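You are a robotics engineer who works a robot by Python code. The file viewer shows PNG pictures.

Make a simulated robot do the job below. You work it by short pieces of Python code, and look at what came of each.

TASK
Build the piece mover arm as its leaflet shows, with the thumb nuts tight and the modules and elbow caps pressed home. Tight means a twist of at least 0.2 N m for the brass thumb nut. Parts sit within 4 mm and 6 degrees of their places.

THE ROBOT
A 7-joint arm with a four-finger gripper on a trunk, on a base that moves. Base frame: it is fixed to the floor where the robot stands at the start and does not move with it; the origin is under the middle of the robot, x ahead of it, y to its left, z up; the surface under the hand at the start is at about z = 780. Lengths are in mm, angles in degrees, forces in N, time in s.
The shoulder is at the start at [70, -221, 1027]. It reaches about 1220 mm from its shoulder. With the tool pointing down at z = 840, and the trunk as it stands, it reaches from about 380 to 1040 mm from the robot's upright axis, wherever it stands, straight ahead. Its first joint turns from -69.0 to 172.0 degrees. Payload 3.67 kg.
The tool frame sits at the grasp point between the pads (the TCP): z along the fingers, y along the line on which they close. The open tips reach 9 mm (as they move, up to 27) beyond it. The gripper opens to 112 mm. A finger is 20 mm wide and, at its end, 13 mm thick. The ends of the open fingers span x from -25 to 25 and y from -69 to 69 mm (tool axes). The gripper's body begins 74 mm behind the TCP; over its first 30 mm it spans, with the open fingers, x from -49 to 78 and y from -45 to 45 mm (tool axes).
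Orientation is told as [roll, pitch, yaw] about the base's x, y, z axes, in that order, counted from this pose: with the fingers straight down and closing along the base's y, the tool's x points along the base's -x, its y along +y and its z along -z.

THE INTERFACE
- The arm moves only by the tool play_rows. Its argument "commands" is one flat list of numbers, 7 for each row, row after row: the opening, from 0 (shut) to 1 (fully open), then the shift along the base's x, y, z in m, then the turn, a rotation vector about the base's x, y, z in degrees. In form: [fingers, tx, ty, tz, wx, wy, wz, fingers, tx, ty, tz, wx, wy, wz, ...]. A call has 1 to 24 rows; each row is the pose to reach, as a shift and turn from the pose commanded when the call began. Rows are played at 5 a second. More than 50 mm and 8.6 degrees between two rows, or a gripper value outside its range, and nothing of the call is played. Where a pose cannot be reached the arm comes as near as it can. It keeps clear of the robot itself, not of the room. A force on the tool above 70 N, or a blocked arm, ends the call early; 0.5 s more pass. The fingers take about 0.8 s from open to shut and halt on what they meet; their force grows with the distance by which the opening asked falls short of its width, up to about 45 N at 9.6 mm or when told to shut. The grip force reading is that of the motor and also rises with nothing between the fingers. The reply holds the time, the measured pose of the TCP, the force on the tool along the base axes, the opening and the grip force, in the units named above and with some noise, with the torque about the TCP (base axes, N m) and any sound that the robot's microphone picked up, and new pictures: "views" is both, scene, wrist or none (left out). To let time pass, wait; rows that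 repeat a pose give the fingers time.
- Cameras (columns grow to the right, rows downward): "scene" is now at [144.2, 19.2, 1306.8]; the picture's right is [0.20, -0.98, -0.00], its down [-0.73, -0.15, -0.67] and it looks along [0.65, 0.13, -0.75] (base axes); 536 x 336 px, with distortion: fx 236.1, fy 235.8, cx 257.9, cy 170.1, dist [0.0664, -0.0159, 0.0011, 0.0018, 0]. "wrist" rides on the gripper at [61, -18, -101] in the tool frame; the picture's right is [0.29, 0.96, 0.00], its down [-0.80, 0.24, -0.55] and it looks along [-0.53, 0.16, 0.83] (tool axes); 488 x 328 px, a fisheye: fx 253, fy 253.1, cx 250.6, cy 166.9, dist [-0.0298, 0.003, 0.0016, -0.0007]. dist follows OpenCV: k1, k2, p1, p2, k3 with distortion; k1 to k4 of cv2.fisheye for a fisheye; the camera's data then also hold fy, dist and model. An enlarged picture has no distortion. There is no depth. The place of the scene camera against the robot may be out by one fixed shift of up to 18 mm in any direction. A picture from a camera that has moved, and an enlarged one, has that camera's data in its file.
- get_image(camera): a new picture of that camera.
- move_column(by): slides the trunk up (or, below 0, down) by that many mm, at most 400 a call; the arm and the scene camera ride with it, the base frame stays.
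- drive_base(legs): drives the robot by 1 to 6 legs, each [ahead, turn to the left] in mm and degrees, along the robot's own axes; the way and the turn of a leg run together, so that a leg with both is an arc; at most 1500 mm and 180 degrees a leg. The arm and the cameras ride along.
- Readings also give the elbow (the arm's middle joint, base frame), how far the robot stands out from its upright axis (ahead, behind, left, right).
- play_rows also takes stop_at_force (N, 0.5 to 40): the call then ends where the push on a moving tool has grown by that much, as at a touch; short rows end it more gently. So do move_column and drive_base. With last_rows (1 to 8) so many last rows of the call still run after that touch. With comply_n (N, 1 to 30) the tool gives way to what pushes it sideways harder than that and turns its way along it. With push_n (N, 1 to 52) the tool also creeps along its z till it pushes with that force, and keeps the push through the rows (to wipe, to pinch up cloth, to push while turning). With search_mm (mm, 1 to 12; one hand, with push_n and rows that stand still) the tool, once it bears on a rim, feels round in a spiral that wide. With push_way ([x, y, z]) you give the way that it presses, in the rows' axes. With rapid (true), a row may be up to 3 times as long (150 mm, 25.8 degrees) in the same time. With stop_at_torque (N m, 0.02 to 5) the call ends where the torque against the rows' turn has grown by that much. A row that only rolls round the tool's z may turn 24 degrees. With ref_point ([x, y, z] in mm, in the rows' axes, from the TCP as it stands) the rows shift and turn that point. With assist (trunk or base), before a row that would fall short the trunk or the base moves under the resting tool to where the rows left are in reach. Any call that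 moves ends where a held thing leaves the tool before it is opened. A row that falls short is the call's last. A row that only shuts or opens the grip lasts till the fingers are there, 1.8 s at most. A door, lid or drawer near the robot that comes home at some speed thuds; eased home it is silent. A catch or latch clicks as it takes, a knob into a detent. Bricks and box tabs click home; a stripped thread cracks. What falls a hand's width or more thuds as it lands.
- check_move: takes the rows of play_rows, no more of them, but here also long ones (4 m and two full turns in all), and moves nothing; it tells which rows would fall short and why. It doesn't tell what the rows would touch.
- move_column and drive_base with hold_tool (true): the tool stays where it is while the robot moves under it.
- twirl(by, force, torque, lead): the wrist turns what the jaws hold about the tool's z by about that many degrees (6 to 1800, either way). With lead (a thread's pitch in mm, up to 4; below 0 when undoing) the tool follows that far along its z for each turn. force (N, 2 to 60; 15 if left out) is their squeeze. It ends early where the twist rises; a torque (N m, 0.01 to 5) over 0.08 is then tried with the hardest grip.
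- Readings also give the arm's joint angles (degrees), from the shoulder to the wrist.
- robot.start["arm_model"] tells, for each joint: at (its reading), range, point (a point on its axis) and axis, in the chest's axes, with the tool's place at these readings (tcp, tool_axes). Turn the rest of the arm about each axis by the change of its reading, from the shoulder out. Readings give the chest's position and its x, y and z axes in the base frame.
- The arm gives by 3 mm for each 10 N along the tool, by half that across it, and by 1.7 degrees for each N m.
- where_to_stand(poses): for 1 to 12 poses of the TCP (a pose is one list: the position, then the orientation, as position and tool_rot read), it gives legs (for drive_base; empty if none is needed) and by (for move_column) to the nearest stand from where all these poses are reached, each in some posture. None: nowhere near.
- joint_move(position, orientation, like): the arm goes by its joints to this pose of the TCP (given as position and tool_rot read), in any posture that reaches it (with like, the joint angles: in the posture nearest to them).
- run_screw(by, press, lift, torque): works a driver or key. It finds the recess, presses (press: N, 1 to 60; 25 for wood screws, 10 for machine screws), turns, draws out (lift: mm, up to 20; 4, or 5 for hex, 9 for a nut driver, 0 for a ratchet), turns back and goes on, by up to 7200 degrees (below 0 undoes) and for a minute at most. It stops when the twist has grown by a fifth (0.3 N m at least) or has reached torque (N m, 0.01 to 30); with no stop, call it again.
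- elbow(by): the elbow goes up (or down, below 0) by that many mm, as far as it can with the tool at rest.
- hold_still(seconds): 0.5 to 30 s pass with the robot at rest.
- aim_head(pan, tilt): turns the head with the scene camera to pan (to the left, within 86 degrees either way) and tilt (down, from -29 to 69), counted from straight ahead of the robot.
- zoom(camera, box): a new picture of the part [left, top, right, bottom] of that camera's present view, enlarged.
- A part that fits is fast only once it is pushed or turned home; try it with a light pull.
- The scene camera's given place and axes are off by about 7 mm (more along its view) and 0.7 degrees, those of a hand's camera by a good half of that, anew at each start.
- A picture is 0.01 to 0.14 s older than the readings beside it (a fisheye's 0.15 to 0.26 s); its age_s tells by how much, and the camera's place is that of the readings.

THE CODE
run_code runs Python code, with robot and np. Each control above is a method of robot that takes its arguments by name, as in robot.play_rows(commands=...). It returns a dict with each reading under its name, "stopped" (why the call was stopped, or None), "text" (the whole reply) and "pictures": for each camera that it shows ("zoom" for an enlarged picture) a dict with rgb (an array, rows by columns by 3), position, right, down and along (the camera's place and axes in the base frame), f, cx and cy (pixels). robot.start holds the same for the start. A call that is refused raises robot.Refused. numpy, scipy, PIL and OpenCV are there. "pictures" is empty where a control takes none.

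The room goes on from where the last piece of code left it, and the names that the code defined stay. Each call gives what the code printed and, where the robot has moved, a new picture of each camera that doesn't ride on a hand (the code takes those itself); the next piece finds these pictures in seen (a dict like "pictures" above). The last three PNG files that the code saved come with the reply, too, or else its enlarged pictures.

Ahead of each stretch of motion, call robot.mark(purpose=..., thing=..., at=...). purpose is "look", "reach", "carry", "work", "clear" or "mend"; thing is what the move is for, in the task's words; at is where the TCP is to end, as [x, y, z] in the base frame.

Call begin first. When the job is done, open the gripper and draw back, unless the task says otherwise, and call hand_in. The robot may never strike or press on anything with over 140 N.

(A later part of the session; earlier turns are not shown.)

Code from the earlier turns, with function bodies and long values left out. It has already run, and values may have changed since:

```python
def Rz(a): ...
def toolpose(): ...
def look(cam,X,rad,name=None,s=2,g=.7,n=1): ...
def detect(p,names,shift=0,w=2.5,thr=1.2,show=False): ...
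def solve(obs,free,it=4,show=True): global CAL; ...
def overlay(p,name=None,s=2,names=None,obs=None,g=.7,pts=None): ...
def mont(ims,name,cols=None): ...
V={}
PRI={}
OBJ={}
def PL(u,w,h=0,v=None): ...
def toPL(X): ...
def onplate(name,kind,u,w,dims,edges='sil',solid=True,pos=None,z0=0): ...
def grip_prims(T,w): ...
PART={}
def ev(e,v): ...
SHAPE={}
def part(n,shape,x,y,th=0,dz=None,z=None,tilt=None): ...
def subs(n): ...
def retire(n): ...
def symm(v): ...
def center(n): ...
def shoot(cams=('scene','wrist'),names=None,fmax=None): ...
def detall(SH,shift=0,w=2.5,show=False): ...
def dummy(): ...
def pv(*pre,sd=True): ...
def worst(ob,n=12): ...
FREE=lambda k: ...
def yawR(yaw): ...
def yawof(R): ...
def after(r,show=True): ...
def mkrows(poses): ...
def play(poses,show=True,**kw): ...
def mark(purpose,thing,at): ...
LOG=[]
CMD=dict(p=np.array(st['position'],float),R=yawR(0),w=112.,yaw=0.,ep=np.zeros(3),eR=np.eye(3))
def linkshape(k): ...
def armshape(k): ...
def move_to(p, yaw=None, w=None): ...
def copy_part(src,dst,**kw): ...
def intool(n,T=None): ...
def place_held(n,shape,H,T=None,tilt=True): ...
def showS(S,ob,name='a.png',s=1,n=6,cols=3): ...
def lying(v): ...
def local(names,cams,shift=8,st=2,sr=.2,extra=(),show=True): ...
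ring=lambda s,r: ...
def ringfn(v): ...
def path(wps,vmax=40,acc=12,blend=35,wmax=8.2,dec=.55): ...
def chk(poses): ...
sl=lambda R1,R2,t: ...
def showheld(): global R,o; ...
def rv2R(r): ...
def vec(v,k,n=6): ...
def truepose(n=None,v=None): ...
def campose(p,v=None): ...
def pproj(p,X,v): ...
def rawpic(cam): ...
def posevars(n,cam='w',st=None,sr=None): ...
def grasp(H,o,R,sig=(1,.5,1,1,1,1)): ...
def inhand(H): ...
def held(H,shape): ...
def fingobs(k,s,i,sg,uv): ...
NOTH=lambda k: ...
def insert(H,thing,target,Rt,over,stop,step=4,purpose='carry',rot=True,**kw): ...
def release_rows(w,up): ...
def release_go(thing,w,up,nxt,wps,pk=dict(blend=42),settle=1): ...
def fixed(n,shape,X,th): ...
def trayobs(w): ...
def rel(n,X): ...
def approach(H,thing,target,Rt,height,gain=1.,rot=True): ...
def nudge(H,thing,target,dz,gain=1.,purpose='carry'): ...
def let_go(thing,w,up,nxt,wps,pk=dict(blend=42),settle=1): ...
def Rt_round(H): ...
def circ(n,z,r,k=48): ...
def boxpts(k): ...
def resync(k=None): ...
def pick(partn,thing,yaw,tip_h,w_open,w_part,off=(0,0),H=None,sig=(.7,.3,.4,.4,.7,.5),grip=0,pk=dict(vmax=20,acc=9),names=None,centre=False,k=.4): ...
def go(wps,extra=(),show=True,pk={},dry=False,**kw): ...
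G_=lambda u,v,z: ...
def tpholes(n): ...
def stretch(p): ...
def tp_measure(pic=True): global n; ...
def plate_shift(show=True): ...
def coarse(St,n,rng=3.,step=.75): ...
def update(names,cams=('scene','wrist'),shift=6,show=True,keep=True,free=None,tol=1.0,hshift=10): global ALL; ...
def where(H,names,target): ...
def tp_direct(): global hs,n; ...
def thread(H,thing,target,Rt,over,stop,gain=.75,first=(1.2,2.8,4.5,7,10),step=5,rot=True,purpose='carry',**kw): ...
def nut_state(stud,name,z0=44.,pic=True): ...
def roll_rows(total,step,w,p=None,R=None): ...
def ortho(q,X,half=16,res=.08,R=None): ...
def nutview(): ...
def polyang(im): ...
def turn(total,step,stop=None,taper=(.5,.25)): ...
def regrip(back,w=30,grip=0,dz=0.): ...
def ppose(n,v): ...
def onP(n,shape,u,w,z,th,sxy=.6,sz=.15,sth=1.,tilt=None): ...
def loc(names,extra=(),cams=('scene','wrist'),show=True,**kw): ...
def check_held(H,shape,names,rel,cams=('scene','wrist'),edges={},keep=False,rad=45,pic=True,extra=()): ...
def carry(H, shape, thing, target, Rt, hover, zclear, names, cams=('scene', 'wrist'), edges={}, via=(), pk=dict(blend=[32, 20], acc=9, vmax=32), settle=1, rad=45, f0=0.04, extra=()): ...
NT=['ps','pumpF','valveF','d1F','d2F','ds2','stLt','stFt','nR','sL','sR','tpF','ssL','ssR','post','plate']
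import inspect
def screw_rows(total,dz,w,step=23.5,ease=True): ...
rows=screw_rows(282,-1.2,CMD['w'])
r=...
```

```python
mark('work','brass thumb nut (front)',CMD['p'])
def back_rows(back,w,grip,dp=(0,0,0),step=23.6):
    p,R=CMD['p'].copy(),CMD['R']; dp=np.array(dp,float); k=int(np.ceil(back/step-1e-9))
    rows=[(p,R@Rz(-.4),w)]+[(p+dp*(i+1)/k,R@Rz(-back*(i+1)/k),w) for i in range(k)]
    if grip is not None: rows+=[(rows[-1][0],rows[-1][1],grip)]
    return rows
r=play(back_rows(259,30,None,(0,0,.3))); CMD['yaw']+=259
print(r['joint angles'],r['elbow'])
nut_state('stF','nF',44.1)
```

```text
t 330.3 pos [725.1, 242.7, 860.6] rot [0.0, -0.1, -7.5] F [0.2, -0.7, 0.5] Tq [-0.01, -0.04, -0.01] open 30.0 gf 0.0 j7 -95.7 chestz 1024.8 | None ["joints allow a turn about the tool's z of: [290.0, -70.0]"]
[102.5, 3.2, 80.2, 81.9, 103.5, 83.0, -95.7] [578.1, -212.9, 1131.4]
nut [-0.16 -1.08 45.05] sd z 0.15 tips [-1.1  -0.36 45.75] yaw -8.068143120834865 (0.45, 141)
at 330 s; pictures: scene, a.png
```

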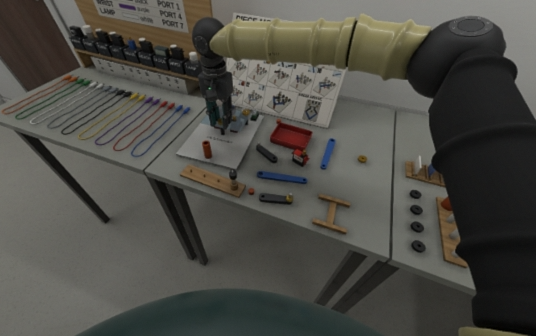

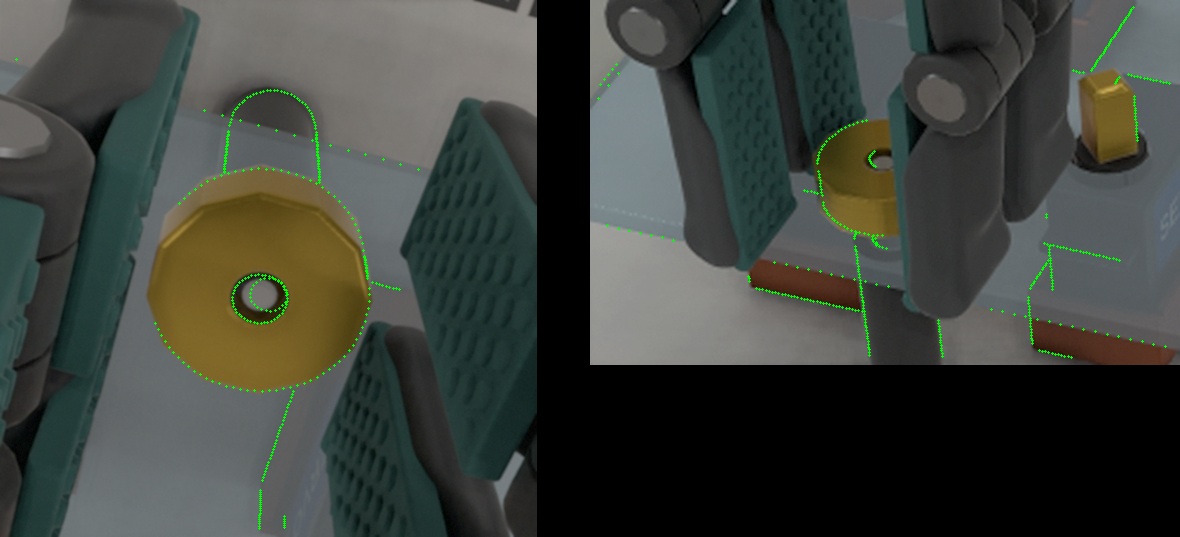

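```python
def rep(r,tag=''): print(tag,'t',r['t'],'pos',r['position'],'F',r['contact_force'],'Tq',r['wrist_torque'],'open',r['opening'],'j7',r['joint angles'][6],'elbz',r['elbow'][2],r['stopped'],[l for l in r['text'].split('\n') if 'heard' in l])
def stroke(total,dz,grip,dp=(0,0,0),stop=.1):
    CMD['p']=CMD['p']; p0=CMD['p'].copy(); R=CMD['R']; k=int(np.ceil(total/23.6-1e-9)); p=p0+np.array(dp,float)
    rows=[(p,R,grip)] if abs(CMD['w']-grip)>.1 else []
    rows+=[(p+[0,0,dz*(i+1)/k],R@Rz(total*(i+1)/k),grip) for i in range(k)]
    y0=yawof(toolpose()[1]); r=play(rows,show=False,stop_at_torque=stop); d=(y0-yawof(toolpose()[1]))%360; CMD['yaw']-=d; TOT[0]+=d; rep(r,'stroke %.0f total %.0f'%(d,TOT[0])); return r
TOT=[282.]
r=stroke(212,-.6,17.5,dp=(.5,-.5,0))
r=play(back_rows(235,30,None,(0,0,.3)),show=False); CMD['yaw']+=235; rep(r,'back')
nut_state('stF','nF',43.5)
```

```text
stroke 212 total 494 t 333.1 pos [727.0, 240.0, 859.1] F [4.0, 0.8, 1.9] Tq [0.14, -0.06, 0.02] open 23.2 j7 108.6 elbz 1251.6 None []
back t 335.7 pos [726.7, 240.1, 861.2] F [-0.7, -0.4, 0.5] Tq [-0.02, 0.01, -0.02] open 30.3 j7 -119.0 elbz 1121.0 None []
nut [ 0.14 -0.72 44.1 ] sd z 0.10 tips [-0.46 -1.05 45.68] yaw 14.804673917255164 (0.62, 296)
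at 336 s; pictures: scene, a.png
```

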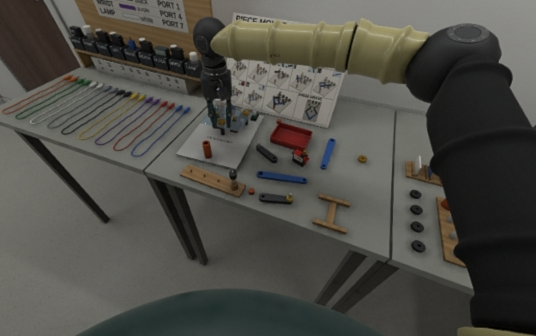

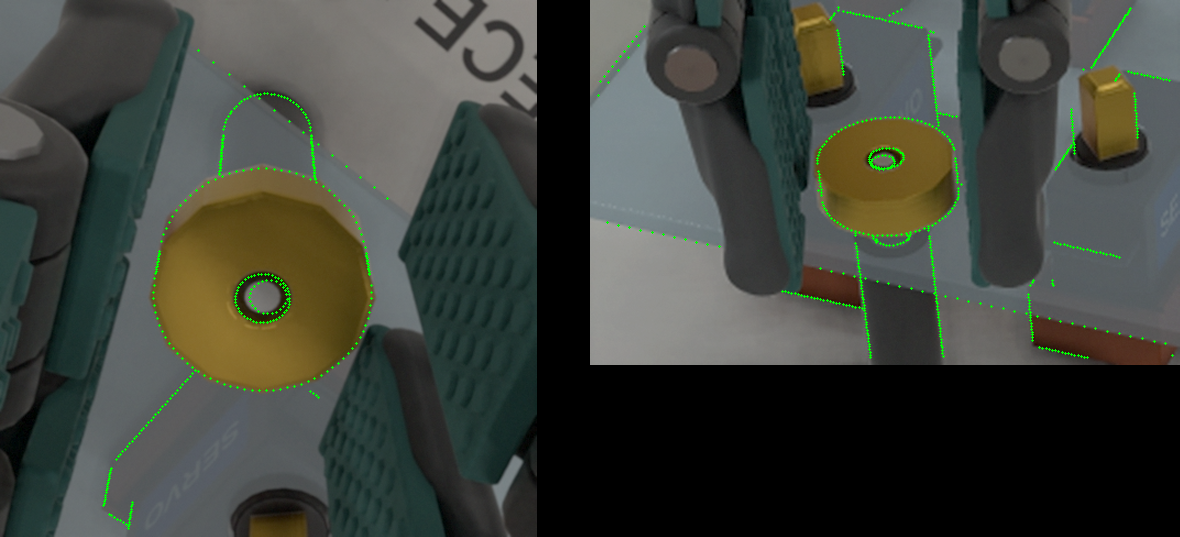

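```python
for i in range(3):
    r=stroke(189 if i==0 else 212,-.55,17.5)
    if r['stopped']: break
    r=play(back_rows(212,30,None,(0,0,.3)),show=False); CMD['yaw']+=212; rep(r,'back')
    if r['stopped']: break
nut_state('stF','nF',42.); plate_shift()
```

```text
stroke 189 total 684 t 338.4 pos [727.0, 242.3, 859.6] F [2.9, 2.1, 0.5] Tq [0.16, 0.0, 0.0] open 23.0 j7 65.6 elbz 1219.7 None []
back t 340.9 pos [726.2, 241.9, 859.6] F [0.6, 0.4, -1.3] Tq [0.02, -0.04, -0.02] open 29.9 j7 -141.7 elbz 1114.5 None []
stroke 212 total 896 t 343.7 pos [726.5, 241.0, 859.4] F [0.2, 4.8, 0.2] Tq [0.2, 0.03, 0.05] open 22.7 j7 65.5 elbz 1215.2 None []
back t 346.6 pos [725.4, 241.6, 859.3] F [0.2, -0.1, 1.7] Tq [0.02, 0.02, -0.02] open 29.8 j7 -141.5 elbz 1114.0 None []
stroke 212 total 1108 t 349.4 pos [727.0, 241.9, 858.9] F [3.9, 2.8, -0.1] Tq [0.17, -0.09, 0.02] open 23.0 j7 65.6 elbz 1219.7 None []
back t 352.7 pos [726.4, 240.8, 859.4] F [-0.4, -0.4, 0.9] Tq [0.02, -0.01, 0.01] open 30.0 j7 -141.5 elbz 1115.1 None []
nut [-1.26 -0.72 43.27] sd z 0.10 tips [-3.2  -4.19 44.43] yaw 38.1622655708497 (0.78, 256)
plate shift {'px': np.float64(-0.6), 'py': np.float64(-0.28), 'pth': np.float64(-0.04)} e 0.1497084717435
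at 353 s; pictures: scene, a.png
```

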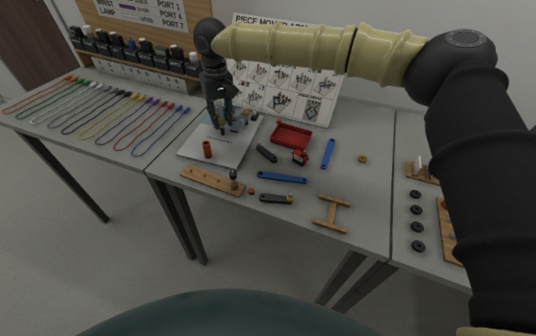

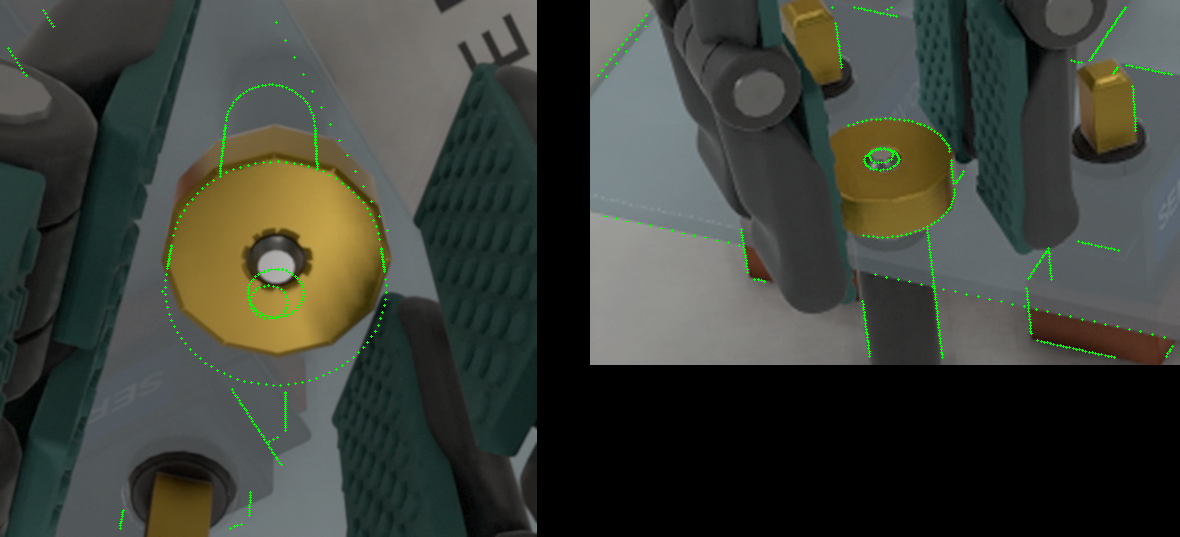

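```python
def stroke(total,dz,grip,dp=(0,0,0),stop=.1,lat=(0,0),step=23.6,ease=False):
    p0=CMD['p'].copy(); R=CMD['R']; k=int(np.ceil(total/step-1e-9)); p=p0+np.array(dp,float)
    rows=[(p,R,grip)] if abs(CMD['w']-grip)>.1 else []
    A=np.ones(k) if not ease else np.r_[np.ones(k),.5,.25]; A=np.cumsum(A)/A.sum()
    rows+=[(p+np.r_[lat,dz]*a,R@Rz(total*a),grip) for a in A]
    y0=yawof(toolpose()[1]); r=play(rows,show=False,stop_at_torque=stop); d=(y0-yawof(toolpose()[1]))%360; CMD['yaw']-=d; TOT[0]+=d; rep(r,'stroke %.0f total %.0f'%(d,TOT[0])); return r
r=stroke(212,-.45,0,stop=.26,lat=(.4,.5))
dummy()
```

```text
stroke 212 total 1320 t 355.8 pos [726.3, 241.0, 859.5] F [-2.1, -0.4, 0.0] Tq [0.16, 0.09, -0.03] open 23.3 j7 65.3 elbz 1219.5 None []
at 356 s; pictures: scene, z.png
```

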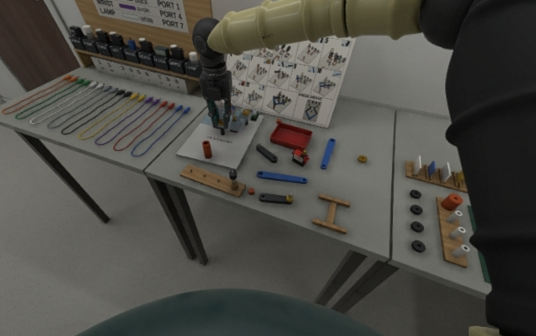

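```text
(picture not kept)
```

```python
r=play(back_rows(212,30,None,(-.4,-.5,.3)),show=False); CMD['yaw']+=212; rep(r,'back')
r=stroke(212,-.3,0,stop=.3,lat=(.3,.4))
z=robot.zoom(camera='scene',box=[205,110,245,145]); 
```

```text
back t 358.3 pos [725.8, 241.2, 859.7] F [-0.2, 0.3, 0.1] Tq [0.0, 0.01, 0.0] open 29.7 j7 -141.7 elbz 1116.7 None []
stroke 207 total 1527 t 362.1 pos [726.2, 241.4, 860.9] F [-1.5, 0.5, 0.1] Tq [0.01, 0.0, -0.18] open 22.8 j7 60.9 elbz 1212.1 stopped in row 10: the torque grew by the amount asked; the commanded pose is now the measured one []
at 362 s; pictures: scene, 2950_zoom.png
```

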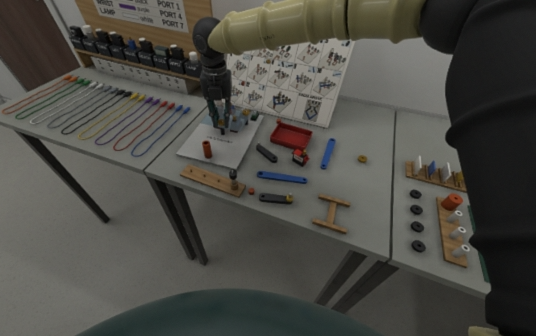

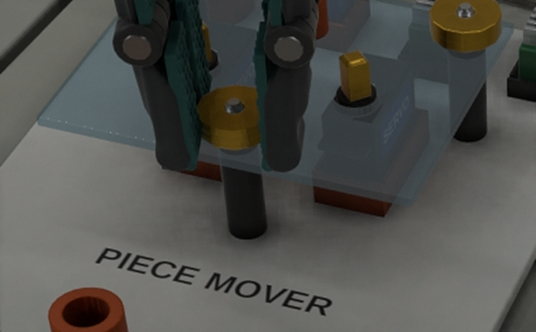

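```python
print(type(LOG),len(LOG)); 
for l in LOG[-32:]:
    print(l if not isinstance(l,dict) else (l.get('t'),l.get('wrist_torque'),l.get('opening'),l.get('joint angles',[0]*7)[6],l.get('stopped')))
dummy()
```

```text
<class 'list'> 117
(285.0, [-0.02, -0.01, 0.0], 34.1, 168.5, None)
(286.9, [0.05, 0.01, -0.03], 23.1, 60.3, None)
(289.0, [0.01, 0.04, -0.14], 23.1, 86.4, 'stopped in row 8: the torque grew by the amount asked; the commanded pose is now the measured one')
(289.9, [0.03, 0.05, 0.19], 23.1, 90.2, None)
(291.4, [-0.01, 0.04, 0.14], 23.1, 100.1, None)
(292.3, [0.02, 0.03, -0.14], 22.9, 101.8, 'stopped in row 2: the torque grew by the amount asked; the commanded pose is now the measured one')
(294.0, [0.01, -0.02, 0.15], 22.9, 105.7, None)
(298.8, [0.02, -0.02, 0.24], 22.9, 147.8, None)
(300.7, [0.07, -0.04, -0.07], 23.3, 72.8, None)
(305.2, [0.01, -0.02, 0.23], 23.3, 115.4, None)
(308.5, [0.14, 0.02, -0.18], 23.3, 143.8, 'stopped in row 9: the torque grew by the amount asked; the commanded pose is now the measured one')
(309.0, [0.07, 0.05, -0.09], 23.3, 143.6, None)
(309.5, [-0.01, 0.06, -0.09], 23.3, 143.5, None)
(310.3, [0.03, 0.04, 0.01], 31.3, 143.4, None)
(315.1, [-0.03, 0.0, -0.01], 31.3, -18.5, None)
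(316.5, [-0.07, -0.05, 0.0], 23.0, -18.1, None)
(317.6, [0.04, 0.03, -0.01], 23.0, -18.2, None)
(322.2, [-0.01, -0.02, 0.01], 23.0, -118.7, None)
(324.2, [0.01, -0.08, 0.0], 23.0, -118.5, "stopped in row 6: the force on the tool changed by as much as was asked; the commanded pose now lies on the row's line, as far along as the tool got")
(327.0, [0.1, -0.06, 0.02], 23.0, 150.1, None)
(330.3, [-0.01, -0.04, -0.01], 30.0, -95.7, None)
(333.1, [0.14, -0.06, 0.02], 23.2, 108.6, None)
(335.7, [-0.02, 0.01, -0.02], 30.3, -119.0, None)
(338.4, [0.16, 0.0, 0.0], 23.0, 65.6, None)
(340.9, [0.02, -0.04, -0.02], 29.9, -141.7, None)
(343.7, [0.2, 0.03, 0.05], 22.7, 65.5, None)
(346.6, [0.02, 0.02, -0.02], 29.8, -141.5, None)
(349.4, [0.17, -0.09, 0.02], 23.0, 65.6, None)
(352.7, [0.02, -0.01, 0.01], 30.0, -141.5, None)
(355.8, [0.16, 0.09, -0.03], 23.3, 65.3, None)
(358.3, [0.0, 0.01, 0.0], 29.7, -141.7, None)
(362.1, [0.01, 0.0, -0.18], 22.8, 60.9, 'stopped in row 10: the torque grew by the amount asked; the commanded pose is now the measured one')
at 362 s; pictures: z.png
```

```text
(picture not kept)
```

```python
r=turn(55,5,stop=.65); TOT[0]+=55
dummy()
```

```text
turned 53.7 Tz 0.41 F [-1.1, 0.5, -0.4] open 22.8 j7 111.3 None []
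at 366 s; pictures: scene, z.png
```

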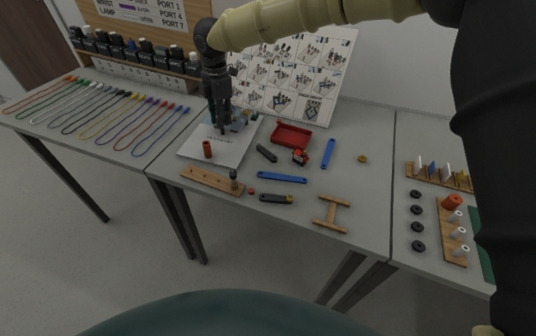

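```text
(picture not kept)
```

```python
plate_shift(); dummy()
import linecache
ks=sorted([k for k in linecache.cache if k.startswith('code')],key=lambda k:int(k[4:])); print(ks)
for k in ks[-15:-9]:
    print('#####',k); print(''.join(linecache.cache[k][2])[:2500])
```

```text
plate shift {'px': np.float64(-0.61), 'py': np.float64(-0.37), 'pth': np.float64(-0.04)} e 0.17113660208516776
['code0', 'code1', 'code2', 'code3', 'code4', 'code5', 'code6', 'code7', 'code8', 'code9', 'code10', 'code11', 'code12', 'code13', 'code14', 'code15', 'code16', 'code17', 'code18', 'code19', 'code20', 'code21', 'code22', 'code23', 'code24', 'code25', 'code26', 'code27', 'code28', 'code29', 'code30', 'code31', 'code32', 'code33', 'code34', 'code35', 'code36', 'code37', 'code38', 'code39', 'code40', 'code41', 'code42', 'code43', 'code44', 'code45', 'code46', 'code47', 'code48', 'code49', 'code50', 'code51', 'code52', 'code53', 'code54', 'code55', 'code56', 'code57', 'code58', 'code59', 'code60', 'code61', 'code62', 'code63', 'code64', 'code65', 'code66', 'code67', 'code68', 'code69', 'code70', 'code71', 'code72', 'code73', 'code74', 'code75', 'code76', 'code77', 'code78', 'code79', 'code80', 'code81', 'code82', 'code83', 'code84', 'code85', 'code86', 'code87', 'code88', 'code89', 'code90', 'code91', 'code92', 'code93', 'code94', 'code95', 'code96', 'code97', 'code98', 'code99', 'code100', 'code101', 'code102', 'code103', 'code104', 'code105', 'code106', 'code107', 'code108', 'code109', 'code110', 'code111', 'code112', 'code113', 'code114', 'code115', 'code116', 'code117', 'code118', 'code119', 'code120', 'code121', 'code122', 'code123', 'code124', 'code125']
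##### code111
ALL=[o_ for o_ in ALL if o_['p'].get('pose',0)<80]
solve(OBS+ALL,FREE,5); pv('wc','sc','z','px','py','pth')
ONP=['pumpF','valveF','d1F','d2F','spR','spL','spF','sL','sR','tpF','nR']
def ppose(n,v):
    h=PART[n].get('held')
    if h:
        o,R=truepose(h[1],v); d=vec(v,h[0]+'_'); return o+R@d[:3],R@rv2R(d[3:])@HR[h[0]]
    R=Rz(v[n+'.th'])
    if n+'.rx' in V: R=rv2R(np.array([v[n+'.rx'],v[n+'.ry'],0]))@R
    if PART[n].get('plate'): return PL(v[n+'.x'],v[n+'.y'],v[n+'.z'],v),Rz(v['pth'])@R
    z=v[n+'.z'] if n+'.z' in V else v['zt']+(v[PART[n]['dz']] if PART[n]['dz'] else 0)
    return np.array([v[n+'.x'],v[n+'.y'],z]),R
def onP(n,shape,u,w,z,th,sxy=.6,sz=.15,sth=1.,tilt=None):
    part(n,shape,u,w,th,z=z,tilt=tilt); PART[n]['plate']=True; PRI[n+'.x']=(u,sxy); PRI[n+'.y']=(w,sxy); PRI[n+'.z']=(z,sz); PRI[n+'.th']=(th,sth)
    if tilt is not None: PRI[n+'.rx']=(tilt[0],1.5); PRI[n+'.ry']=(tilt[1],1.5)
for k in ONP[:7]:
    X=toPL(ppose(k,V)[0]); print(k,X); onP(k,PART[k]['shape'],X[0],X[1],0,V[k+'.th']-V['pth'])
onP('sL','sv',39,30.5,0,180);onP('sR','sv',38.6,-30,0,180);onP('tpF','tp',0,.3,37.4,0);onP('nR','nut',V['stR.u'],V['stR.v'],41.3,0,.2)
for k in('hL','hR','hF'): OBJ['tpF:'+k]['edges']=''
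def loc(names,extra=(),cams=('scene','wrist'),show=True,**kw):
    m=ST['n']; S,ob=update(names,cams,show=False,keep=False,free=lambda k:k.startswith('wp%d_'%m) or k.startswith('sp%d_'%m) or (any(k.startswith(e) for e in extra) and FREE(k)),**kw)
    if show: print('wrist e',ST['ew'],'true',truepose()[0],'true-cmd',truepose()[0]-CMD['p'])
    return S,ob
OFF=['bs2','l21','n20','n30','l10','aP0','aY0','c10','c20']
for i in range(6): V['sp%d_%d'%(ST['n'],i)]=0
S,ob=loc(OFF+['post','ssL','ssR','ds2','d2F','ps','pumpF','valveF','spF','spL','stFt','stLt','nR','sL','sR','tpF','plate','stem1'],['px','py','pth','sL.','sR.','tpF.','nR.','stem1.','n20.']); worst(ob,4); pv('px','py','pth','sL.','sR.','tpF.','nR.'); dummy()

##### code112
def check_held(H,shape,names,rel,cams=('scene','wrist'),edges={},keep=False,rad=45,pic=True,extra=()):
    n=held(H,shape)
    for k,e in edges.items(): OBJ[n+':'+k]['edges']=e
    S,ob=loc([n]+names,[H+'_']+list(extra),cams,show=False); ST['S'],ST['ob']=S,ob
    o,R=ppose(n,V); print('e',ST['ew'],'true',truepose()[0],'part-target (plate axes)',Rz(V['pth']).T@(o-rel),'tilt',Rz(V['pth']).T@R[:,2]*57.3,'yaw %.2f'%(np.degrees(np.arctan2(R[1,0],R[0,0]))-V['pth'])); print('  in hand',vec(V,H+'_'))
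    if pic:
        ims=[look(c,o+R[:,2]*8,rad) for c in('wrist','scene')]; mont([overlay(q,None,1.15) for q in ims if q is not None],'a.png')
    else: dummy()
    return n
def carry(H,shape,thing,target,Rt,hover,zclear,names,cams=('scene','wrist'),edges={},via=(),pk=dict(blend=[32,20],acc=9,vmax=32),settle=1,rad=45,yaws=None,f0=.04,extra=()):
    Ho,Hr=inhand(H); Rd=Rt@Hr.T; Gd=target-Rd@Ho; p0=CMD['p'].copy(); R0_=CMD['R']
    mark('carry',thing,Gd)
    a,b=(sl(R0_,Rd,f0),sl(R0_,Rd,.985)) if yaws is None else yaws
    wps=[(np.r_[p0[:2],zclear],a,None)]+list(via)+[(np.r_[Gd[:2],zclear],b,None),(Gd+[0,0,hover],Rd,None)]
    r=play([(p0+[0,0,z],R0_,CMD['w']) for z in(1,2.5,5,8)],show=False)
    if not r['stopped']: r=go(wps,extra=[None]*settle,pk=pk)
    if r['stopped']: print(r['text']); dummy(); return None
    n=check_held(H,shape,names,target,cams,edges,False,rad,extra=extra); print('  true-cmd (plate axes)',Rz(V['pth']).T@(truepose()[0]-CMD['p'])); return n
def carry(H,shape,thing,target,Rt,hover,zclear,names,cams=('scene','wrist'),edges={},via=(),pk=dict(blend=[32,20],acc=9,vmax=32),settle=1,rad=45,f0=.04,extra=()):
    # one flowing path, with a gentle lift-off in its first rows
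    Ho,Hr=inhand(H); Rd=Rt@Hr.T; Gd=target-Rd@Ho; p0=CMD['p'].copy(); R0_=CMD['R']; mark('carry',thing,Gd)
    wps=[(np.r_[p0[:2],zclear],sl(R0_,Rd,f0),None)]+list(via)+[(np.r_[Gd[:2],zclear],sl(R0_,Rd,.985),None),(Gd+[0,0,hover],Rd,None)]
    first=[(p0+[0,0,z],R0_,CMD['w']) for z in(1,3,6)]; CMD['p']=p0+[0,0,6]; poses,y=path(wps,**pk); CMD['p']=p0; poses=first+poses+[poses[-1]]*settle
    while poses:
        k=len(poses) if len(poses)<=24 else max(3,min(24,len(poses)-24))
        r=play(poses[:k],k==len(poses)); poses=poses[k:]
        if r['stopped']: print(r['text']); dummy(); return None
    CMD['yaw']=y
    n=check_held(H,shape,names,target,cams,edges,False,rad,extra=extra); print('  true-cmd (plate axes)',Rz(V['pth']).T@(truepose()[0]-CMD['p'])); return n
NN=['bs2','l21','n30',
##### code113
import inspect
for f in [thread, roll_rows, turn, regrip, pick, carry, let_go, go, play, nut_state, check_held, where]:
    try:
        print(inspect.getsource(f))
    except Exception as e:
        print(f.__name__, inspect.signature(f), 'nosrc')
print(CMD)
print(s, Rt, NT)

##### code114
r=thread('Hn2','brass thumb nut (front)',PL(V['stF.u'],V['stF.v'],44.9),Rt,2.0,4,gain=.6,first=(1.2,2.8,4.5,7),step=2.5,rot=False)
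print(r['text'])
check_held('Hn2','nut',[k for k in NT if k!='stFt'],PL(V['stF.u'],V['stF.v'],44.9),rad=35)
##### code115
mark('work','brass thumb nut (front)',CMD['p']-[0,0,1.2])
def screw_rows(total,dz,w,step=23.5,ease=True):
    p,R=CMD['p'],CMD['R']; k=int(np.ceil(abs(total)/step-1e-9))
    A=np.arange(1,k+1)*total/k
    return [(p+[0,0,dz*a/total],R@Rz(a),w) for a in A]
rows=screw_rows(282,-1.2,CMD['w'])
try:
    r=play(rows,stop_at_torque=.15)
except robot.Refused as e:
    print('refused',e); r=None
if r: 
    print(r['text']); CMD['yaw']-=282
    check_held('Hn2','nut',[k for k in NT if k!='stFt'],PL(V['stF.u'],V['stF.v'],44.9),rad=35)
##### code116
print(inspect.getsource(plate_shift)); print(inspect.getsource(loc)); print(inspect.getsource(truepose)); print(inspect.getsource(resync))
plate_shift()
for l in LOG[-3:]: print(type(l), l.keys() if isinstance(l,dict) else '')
at 366 s; pictures: z.png
```

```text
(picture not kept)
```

```python
import ast
def src(name):
    for k in ks[::-1]:
        t=''.join(linecache.cache[k][2])
        try: tr=ast.parse(t)
        except: continue
        for n in tr.body[::-1]:
            if isinstance(n,ast.FunctionDef) and n.name==name: return '# '+k+'\n'+ast.get_source_segment(t,n)
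for n in 'play mkrows after path resync truepose posevars update shoot detall part retire grasp inhand held linkshape armshape nutview polyang'.split(): print(src(n))
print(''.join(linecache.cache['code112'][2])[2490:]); dummy()
```

```text
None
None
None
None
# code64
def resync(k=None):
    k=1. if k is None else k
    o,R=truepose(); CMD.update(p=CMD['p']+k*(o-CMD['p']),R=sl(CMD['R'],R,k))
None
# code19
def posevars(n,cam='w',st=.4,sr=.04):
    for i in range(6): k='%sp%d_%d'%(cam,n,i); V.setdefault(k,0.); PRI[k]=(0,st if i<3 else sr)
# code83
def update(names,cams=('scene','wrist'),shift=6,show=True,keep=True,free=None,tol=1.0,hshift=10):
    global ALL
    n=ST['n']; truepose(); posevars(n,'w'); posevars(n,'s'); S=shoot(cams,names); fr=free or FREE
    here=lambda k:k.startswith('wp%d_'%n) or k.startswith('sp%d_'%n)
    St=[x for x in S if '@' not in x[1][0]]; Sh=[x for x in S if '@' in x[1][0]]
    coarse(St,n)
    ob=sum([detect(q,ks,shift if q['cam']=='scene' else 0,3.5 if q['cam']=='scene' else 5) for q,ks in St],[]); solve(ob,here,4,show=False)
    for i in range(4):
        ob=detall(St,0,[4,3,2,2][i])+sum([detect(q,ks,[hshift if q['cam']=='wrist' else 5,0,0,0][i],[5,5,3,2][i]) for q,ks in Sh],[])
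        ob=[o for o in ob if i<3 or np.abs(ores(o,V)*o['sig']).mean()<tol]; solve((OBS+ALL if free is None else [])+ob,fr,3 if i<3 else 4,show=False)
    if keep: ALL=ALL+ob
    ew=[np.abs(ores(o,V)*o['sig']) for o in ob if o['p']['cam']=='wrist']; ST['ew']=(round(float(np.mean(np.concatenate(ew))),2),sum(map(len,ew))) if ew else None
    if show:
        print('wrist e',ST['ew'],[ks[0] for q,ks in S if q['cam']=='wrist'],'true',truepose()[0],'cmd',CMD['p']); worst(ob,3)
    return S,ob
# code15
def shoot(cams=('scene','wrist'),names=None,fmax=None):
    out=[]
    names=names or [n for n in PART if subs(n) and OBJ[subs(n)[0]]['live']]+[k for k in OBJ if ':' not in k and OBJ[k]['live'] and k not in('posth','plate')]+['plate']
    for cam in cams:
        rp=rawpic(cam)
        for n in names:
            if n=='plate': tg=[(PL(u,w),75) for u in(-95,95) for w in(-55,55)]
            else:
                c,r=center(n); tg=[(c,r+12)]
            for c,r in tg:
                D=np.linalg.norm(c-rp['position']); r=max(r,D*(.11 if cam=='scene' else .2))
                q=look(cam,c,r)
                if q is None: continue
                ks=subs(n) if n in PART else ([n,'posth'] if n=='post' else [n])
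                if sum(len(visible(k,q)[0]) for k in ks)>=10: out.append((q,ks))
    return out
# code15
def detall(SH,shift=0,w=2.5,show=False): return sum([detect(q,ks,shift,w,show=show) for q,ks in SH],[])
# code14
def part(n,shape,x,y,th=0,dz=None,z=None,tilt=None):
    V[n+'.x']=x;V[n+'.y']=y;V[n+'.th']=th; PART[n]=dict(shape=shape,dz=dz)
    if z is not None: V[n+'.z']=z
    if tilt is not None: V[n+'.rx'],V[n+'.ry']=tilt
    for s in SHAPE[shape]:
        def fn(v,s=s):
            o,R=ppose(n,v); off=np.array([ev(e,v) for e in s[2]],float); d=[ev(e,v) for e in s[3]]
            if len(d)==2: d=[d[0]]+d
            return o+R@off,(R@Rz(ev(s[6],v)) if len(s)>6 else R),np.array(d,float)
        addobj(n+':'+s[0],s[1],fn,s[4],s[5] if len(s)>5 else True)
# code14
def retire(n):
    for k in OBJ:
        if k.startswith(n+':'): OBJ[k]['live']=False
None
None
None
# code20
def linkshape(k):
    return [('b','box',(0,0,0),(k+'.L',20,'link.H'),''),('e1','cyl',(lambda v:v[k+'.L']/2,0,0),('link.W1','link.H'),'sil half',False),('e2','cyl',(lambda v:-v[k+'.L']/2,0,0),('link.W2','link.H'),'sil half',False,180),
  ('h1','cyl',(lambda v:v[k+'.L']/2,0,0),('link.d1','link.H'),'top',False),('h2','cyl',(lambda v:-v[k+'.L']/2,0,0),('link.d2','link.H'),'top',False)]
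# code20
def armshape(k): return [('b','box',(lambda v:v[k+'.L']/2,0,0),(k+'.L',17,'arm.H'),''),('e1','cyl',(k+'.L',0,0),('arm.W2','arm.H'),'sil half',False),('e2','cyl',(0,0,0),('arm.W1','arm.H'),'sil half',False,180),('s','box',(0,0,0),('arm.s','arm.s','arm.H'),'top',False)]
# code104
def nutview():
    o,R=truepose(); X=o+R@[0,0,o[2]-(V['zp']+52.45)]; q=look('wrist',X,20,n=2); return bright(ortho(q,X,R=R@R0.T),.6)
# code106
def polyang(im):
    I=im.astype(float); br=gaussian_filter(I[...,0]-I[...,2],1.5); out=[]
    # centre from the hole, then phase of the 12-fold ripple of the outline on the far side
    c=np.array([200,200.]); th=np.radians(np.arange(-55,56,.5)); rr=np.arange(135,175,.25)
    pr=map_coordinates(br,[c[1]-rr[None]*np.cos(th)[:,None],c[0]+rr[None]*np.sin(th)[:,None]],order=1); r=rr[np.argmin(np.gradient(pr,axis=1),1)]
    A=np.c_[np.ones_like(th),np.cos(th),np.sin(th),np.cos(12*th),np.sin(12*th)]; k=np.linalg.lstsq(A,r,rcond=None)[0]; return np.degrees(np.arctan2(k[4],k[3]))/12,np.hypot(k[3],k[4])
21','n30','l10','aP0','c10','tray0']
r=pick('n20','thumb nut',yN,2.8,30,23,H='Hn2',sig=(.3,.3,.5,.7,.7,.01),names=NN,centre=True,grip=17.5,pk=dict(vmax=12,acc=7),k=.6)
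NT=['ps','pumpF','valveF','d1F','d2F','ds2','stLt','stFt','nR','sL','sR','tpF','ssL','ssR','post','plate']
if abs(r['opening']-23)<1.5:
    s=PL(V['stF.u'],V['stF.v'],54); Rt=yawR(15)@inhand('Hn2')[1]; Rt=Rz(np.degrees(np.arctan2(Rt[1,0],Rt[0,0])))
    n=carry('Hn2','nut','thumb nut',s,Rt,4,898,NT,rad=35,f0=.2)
at 366 s; pictures: z.png
```

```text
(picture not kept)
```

```python
for n in 'addobj samples detect ores solve overlay look ev coarse ortho insert approach nudge release_rows release_go'.split(): print(src(n))
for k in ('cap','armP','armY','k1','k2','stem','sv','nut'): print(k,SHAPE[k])
print({k:(p['shape'],OBJ[subs(k)[0]]['live']) for k,p in PART.items() if OBJ[subs(k)[0]]['live']}); dummy()
```

```text
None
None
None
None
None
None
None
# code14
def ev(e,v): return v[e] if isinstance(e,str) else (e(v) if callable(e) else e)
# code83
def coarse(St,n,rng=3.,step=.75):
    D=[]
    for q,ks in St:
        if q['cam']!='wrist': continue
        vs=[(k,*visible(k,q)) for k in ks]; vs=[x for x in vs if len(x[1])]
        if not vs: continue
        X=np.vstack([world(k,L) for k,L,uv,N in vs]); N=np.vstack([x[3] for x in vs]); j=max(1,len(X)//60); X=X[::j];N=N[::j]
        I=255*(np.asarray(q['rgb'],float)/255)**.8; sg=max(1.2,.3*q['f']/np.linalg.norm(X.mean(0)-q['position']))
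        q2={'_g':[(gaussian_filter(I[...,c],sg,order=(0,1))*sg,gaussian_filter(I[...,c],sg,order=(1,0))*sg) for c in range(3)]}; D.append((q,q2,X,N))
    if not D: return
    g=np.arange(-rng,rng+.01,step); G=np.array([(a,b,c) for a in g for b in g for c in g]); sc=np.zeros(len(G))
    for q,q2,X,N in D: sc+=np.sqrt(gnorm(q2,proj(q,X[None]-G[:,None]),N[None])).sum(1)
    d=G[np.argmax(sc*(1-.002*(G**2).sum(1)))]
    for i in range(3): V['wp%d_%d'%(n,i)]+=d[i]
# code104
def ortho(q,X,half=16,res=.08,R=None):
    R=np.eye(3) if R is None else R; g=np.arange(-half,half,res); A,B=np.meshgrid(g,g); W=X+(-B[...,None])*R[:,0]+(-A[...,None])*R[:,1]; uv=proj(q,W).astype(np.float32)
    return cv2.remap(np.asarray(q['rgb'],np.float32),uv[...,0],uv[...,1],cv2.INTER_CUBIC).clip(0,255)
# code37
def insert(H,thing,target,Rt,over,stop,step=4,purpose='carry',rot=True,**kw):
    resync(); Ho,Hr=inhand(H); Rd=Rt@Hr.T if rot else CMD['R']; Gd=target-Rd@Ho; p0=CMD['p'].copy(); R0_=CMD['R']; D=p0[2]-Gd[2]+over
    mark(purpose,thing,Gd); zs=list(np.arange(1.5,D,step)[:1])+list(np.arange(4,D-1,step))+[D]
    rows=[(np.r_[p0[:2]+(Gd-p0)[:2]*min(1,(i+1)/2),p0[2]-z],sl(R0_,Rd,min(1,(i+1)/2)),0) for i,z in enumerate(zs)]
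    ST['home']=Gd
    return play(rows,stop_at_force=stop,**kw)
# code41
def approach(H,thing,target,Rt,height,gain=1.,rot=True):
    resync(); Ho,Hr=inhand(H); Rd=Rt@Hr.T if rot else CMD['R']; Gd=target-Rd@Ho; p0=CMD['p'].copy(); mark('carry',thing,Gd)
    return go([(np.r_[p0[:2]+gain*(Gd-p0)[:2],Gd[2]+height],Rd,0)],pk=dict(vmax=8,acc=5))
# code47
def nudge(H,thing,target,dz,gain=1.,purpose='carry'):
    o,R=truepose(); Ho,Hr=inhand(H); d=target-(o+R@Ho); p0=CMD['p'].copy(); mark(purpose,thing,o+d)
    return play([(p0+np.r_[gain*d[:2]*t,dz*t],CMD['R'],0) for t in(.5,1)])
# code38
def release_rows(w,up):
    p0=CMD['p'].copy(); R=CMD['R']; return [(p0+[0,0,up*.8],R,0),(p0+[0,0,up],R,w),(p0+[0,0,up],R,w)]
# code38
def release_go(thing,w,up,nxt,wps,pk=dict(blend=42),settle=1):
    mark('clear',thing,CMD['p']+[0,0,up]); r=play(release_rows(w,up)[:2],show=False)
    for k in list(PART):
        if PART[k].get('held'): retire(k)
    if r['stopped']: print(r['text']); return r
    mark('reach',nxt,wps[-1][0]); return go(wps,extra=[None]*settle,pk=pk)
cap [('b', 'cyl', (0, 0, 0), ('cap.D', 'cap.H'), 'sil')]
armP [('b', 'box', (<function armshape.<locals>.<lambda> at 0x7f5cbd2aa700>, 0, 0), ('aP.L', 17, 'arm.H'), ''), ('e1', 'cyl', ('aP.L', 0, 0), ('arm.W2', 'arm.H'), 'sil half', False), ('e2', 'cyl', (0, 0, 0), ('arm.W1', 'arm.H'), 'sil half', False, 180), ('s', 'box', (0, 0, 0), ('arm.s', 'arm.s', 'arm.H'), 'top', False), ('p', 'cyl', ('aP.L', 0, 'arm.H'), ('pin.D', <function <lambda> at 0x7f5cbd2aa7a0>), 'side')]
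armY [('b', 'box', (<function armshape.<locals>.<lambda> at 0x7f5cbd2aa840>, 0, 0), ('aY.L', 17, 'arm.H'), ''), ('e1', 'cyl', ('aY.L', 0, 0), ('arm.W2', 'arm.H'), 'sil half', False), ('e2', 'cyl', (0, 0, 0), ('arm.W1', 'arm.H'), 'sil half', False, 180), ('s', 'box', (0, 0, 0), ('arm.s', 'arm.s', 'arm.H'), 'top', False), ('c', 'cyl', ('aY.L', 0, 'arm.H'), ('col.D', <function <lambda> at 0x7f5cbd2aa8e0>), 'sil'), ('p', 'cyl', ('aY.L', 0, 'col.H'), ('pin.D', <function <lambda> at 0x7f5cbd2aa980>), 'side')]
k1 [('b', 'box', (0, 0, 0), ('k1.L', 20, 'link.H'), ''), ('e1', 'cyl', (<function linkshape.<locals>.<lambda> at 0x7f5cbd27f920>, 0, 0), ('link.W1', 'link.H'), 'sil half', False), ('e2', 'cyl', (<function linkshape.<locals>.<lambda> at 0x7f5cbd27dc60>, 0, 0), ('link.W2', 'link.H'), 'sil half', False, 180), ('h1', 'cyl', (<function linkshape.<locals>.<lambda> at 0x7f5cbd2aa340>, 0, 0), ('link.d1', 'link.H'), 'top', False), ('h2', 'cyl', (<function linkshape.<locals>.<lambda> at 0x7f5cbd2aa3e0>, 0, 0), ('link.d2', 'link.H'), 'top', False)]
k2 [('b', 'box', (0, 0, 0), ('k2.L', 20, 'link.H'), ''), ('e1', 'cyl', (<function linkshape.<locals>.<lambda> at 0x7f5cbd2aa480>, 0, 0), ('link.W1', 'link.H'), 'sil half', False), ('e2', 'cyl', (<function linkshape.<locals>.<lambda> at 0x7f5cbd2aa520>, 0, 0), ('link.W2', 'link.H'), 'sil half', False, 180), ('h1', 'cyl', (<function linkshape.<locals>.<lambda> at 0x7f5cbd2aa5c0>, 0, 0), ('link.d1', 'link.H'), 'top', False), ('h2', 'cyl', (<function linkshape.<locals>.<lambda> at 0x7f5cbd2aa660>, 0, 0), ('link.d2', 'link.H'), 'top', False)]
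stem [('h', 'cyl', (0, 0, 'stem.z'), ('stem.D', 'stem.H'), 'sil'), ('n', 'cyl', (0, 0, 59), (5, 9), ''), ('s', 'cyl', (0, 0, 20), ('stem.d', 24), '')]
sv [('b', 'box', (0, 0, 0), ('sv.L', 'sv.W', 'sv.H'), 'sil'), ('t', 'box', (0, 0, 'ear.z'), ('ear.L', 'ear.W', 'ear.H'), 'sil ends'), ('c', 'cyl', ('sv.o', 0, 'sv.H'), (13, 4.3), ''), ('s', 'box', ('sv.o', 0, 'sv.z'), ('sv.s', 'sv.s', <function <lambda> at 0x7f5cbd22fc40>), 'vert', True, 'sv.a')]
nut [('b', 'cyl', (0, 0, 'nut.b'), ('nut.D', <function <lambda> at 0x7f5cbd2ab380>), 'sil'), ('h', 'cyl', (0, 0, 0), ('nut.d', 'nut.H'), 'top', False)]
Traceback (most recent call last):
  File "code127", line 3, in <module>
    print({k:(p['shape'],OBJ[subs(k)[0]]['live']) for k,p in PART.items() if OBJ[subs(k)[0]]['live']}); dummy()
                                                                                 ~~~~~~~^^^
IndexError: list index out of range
at 366 s; pictures: none, as the robot has not moved
```

```python
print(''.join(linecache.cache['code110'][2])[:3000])
pv('arm','aP','aY','pin','col','link','k1','k2','cap','stem','sv','nut','l10','l21','c10','c20','n30','post')
print([k for k in PART if subs(k) and OBJ[subs(k)[0]]['live']]); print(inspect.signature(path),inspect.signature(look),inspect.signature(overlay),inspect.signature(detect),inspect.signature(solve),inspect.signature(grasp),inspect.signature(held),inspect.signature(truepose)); dummy()
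```

```text
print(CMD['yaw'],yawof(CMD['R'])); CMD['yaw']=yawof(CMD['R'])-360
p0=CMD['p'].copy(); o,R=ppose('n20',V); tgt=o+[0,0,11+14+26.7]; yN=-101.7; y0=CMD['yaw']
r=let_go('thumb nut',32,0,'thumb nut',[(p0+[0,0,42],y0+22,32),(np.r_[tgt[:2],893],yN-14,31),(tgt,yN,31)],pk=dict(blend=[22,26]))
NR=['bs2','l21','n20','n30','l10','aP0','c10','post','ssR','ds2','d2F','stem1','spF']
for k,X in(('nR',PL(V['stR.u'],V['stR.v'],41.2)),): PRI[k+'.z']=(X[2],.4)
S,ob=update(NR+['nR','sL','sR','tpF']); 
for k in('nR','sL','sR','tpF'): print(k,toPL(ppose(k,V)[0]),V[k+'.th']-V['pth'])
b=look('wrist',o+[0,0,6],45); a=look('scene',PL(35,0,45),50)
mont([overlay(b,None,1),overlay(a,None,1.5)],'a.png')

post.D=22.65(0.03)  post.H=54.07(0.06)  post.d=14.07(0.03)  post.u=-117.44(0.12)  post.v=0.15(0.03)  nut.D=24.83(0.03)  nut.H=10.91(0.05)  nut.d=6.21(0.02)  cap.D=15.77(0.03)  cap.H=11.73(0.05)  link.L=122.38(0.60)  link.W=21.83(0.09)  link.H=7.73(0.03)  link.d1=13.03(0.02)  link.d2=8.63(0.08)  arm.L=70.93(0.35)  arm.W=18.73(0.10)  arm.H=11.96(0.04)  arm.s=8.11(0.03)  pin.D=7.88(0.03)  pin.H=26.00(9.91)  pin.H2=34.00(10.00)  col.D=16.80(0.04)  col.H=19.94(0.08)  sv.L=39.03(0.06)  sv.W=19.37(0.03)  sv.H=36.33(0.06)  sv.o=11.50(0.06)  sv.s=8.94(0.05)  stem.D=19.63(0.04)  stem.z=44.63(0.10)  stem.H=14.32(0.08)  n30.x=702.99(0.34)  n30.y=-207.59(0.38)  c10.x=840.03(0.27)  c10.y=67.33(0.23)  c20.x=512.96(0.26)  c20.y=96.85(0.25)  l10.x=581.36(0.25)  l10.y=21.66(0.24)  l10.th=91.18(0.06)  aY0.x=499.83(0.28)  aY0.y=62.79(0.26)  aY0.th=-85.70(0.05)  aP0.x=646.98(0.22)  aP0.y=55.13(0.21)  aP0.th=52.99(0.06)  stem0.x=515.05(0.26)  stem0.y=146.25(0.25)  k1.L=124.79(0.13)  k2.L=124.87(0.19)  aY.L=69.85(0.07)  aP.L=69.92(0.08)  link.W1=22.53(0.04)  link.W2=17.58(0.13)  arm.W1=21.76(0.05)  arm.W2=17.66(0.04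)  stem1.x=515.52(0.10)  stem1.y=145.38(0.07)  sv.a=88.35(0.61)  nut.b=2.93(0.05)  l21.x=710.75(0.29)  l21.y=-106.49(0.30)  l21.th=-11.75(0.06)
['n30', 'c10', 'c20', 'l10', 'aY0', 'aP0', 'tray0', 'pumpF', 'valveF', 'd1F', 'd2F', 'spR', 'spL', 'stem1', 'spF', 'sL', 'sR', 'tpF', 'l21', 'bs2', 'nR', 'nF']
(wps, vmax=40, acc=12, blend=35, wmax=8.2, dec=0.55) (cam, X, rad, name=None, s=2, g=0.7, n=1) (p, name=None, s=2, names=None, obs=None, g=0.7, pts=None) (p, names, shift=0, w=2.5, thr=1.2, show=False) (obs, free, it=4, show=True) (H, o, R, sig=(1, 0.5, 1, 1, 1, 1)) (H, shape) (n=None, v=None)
at 366 s; pictures: z.png
```

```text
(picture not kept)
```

```python
print(CMD['yaw'],yawof(CMD['R'])); CMD['yaw']=yawof(CMD['R'])-360
p0=CMD['p'].copy(); o,R=ppose('n30',V); tgt=o+[0,0,11+14+26.7]; yN=-80; y0=CMD['yaw']
r=let_go('brass thumb nut (front)',31,0,'brass thumb nut (left)',[(p0+[0,0,42],y0+14,31),(np.r_[tgt[:2],888],yN-12,31),(tgt,yN,31)],pk=dict(blend=[22,26]))
retire('nF'); onP('nF','nut',V['stF.u'],V['stF.v'],41.3,0,.3,.5)
for k in('px','py'): PRI[k]=(V[k],2.)
PRI['pth']=(V['pth'],.5)
OFF=['bs2','l21','n30','l10','aP0','aY0','c10','c20','stem1']
ONPL=['post','ssL','ssR','ds2','d2F','ps','pumpF','valveF','spF','spL','stLt','nR','nF','sL','sR','tpF','plate']
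S,ob=loc(OFF+ONPL,['px','py','pth','nF.','n30.']); pv('px','py','pth','nF.','nR.','n30')
b=look('wrist',o+[0,0,6],45); a=look('scene',PL(35,0,45),55,n=2)
mont([overlay(b,None,1),overlay(a,None,1.5)],'a.png')
```

```text
-223.74266744618794 136.45549028263673
t 371.9 pos [701.1, -208.6, 828.4] rot [-0.1, 0.1, -79.7] F [-0.3, 0.1, -0.4] Tq [0.02, -0.02, 0.0] open 30.8 gf 0.1 j7 -42.7 chestz 1025.2 | None ["joints allow a turn about the tool's z of: [250.0, -130.0]"]
wrist e (0.61, 206) true [ 703.37 -208.24  827.85] true-cmd [ 0.38 -0.65 -2.1 ]
px=732.16(0.07)  py=239.98(0.05)  pth=-6.55(0.02)  n30.x=704.09(0.18)  n30.y=-207.07(0.15)  nR.x=72.24(0.15)  nR.y=-55.03(0.09)  nR.z=41.03(0.11)  nF.x=-5.86(0.24)  nF.y=-0.07(0.14)  nF.z=41.09(0.21)
at 372 s; pictures: scene, a.png
```

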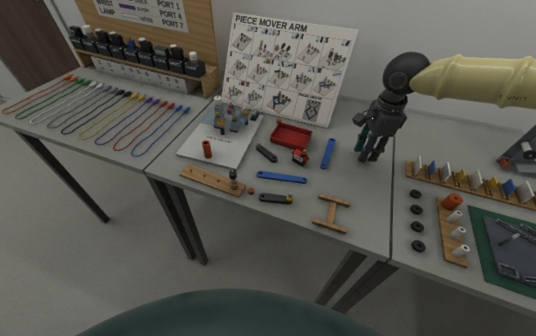

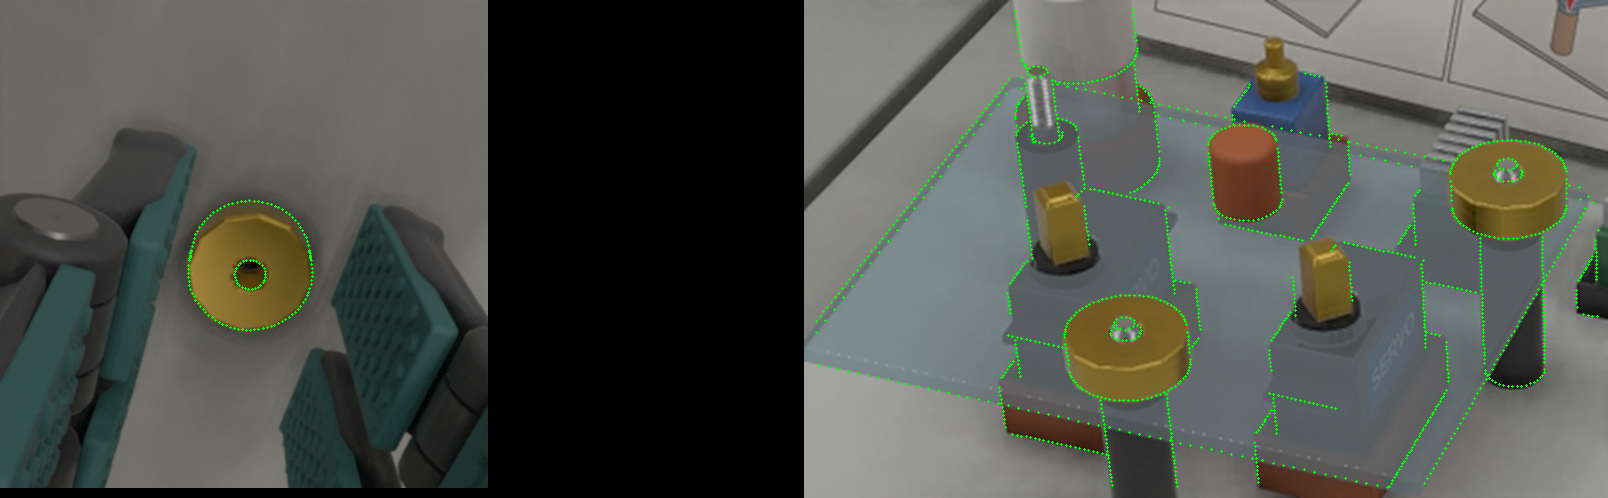

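```python
NN=['bs2','l21','n30','l10','aP0','c10','tray0']
r=pick('n30','brass thumb nut (left)',yN,3.0,30,23,H='Hn3',sig=(.3,.3,.5,.7,.7,.01),names=NN,centre=True,grip=17.5,pk=dict(vmax=12,acc=7),k=.6)
NT=['ps','pumpF','valveF','d1F','d2F','ds2','stLt','nR','nF','sL','sR','tpF','ssL','ssR','post','plate']
s=PL(V['stL.u'],V['stL.v'],54); pd=ppose('pumpF',V)[0]-s; print('pump dir',np.degrees(np.arctan2(pd[1],pd[0])),np.hypot(*pd[:2]),[ (k,V[k]) for k in V if k.startswith('pump.')])
if abs(r['opening']-23)<1.5:
    Rt=yawR(34)@inhand('Hn3')[1]; Rt=Rz(np.degrees(np.arctan2(Rt[1,0],Rt[0,0])))
    n=carry('Hn3','nut','brass thumb nut (left)',s,Rt,5,900,NT,rad=40,f0=.2)
```

```text
open 22.9 gf 18.6 F [0.2, -1.2, -0.3] None
in hand [ 0.63 -0.67 27.11] true-cmd [ 0.63 -0.56 -2.54]
pump dir 9.316228920380585 45.895827309132486 [('pump.D', np.float64(24.62121940766683)), ('pump.D2', np.float64(26.84091284645579)), ('pump.h', np.float64(30.165858084720558)), ('pump.H', np.float64(50.792190316357484))]
t 380.1 pos [808.4, 288.2, 875.0] rot [0.3, -0.1, 34.2] F [2.0, 0.8, -0.9] Tq [0.0, 0.03, 0.03] open 22.9 gf 17.6 j7 -149.0 chestz 1025.9 | None ["joints allow a turn about the tool's z of: [340.0, -20.0]"]
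e (0.61, 616) true [808.8  286.84 874.94] part-target (plate axes) [-1.84  0.31  6.23] tilt [-0.56 -1.59 57.28] yaw 120.43
  in hand [-0.05  0.1  27.51 -0.57 -1.66  0.  ]
  true-cmd (plate axes) [-1.66  0.17  1.64]
at 380 s; pictures: scene, a.png
```

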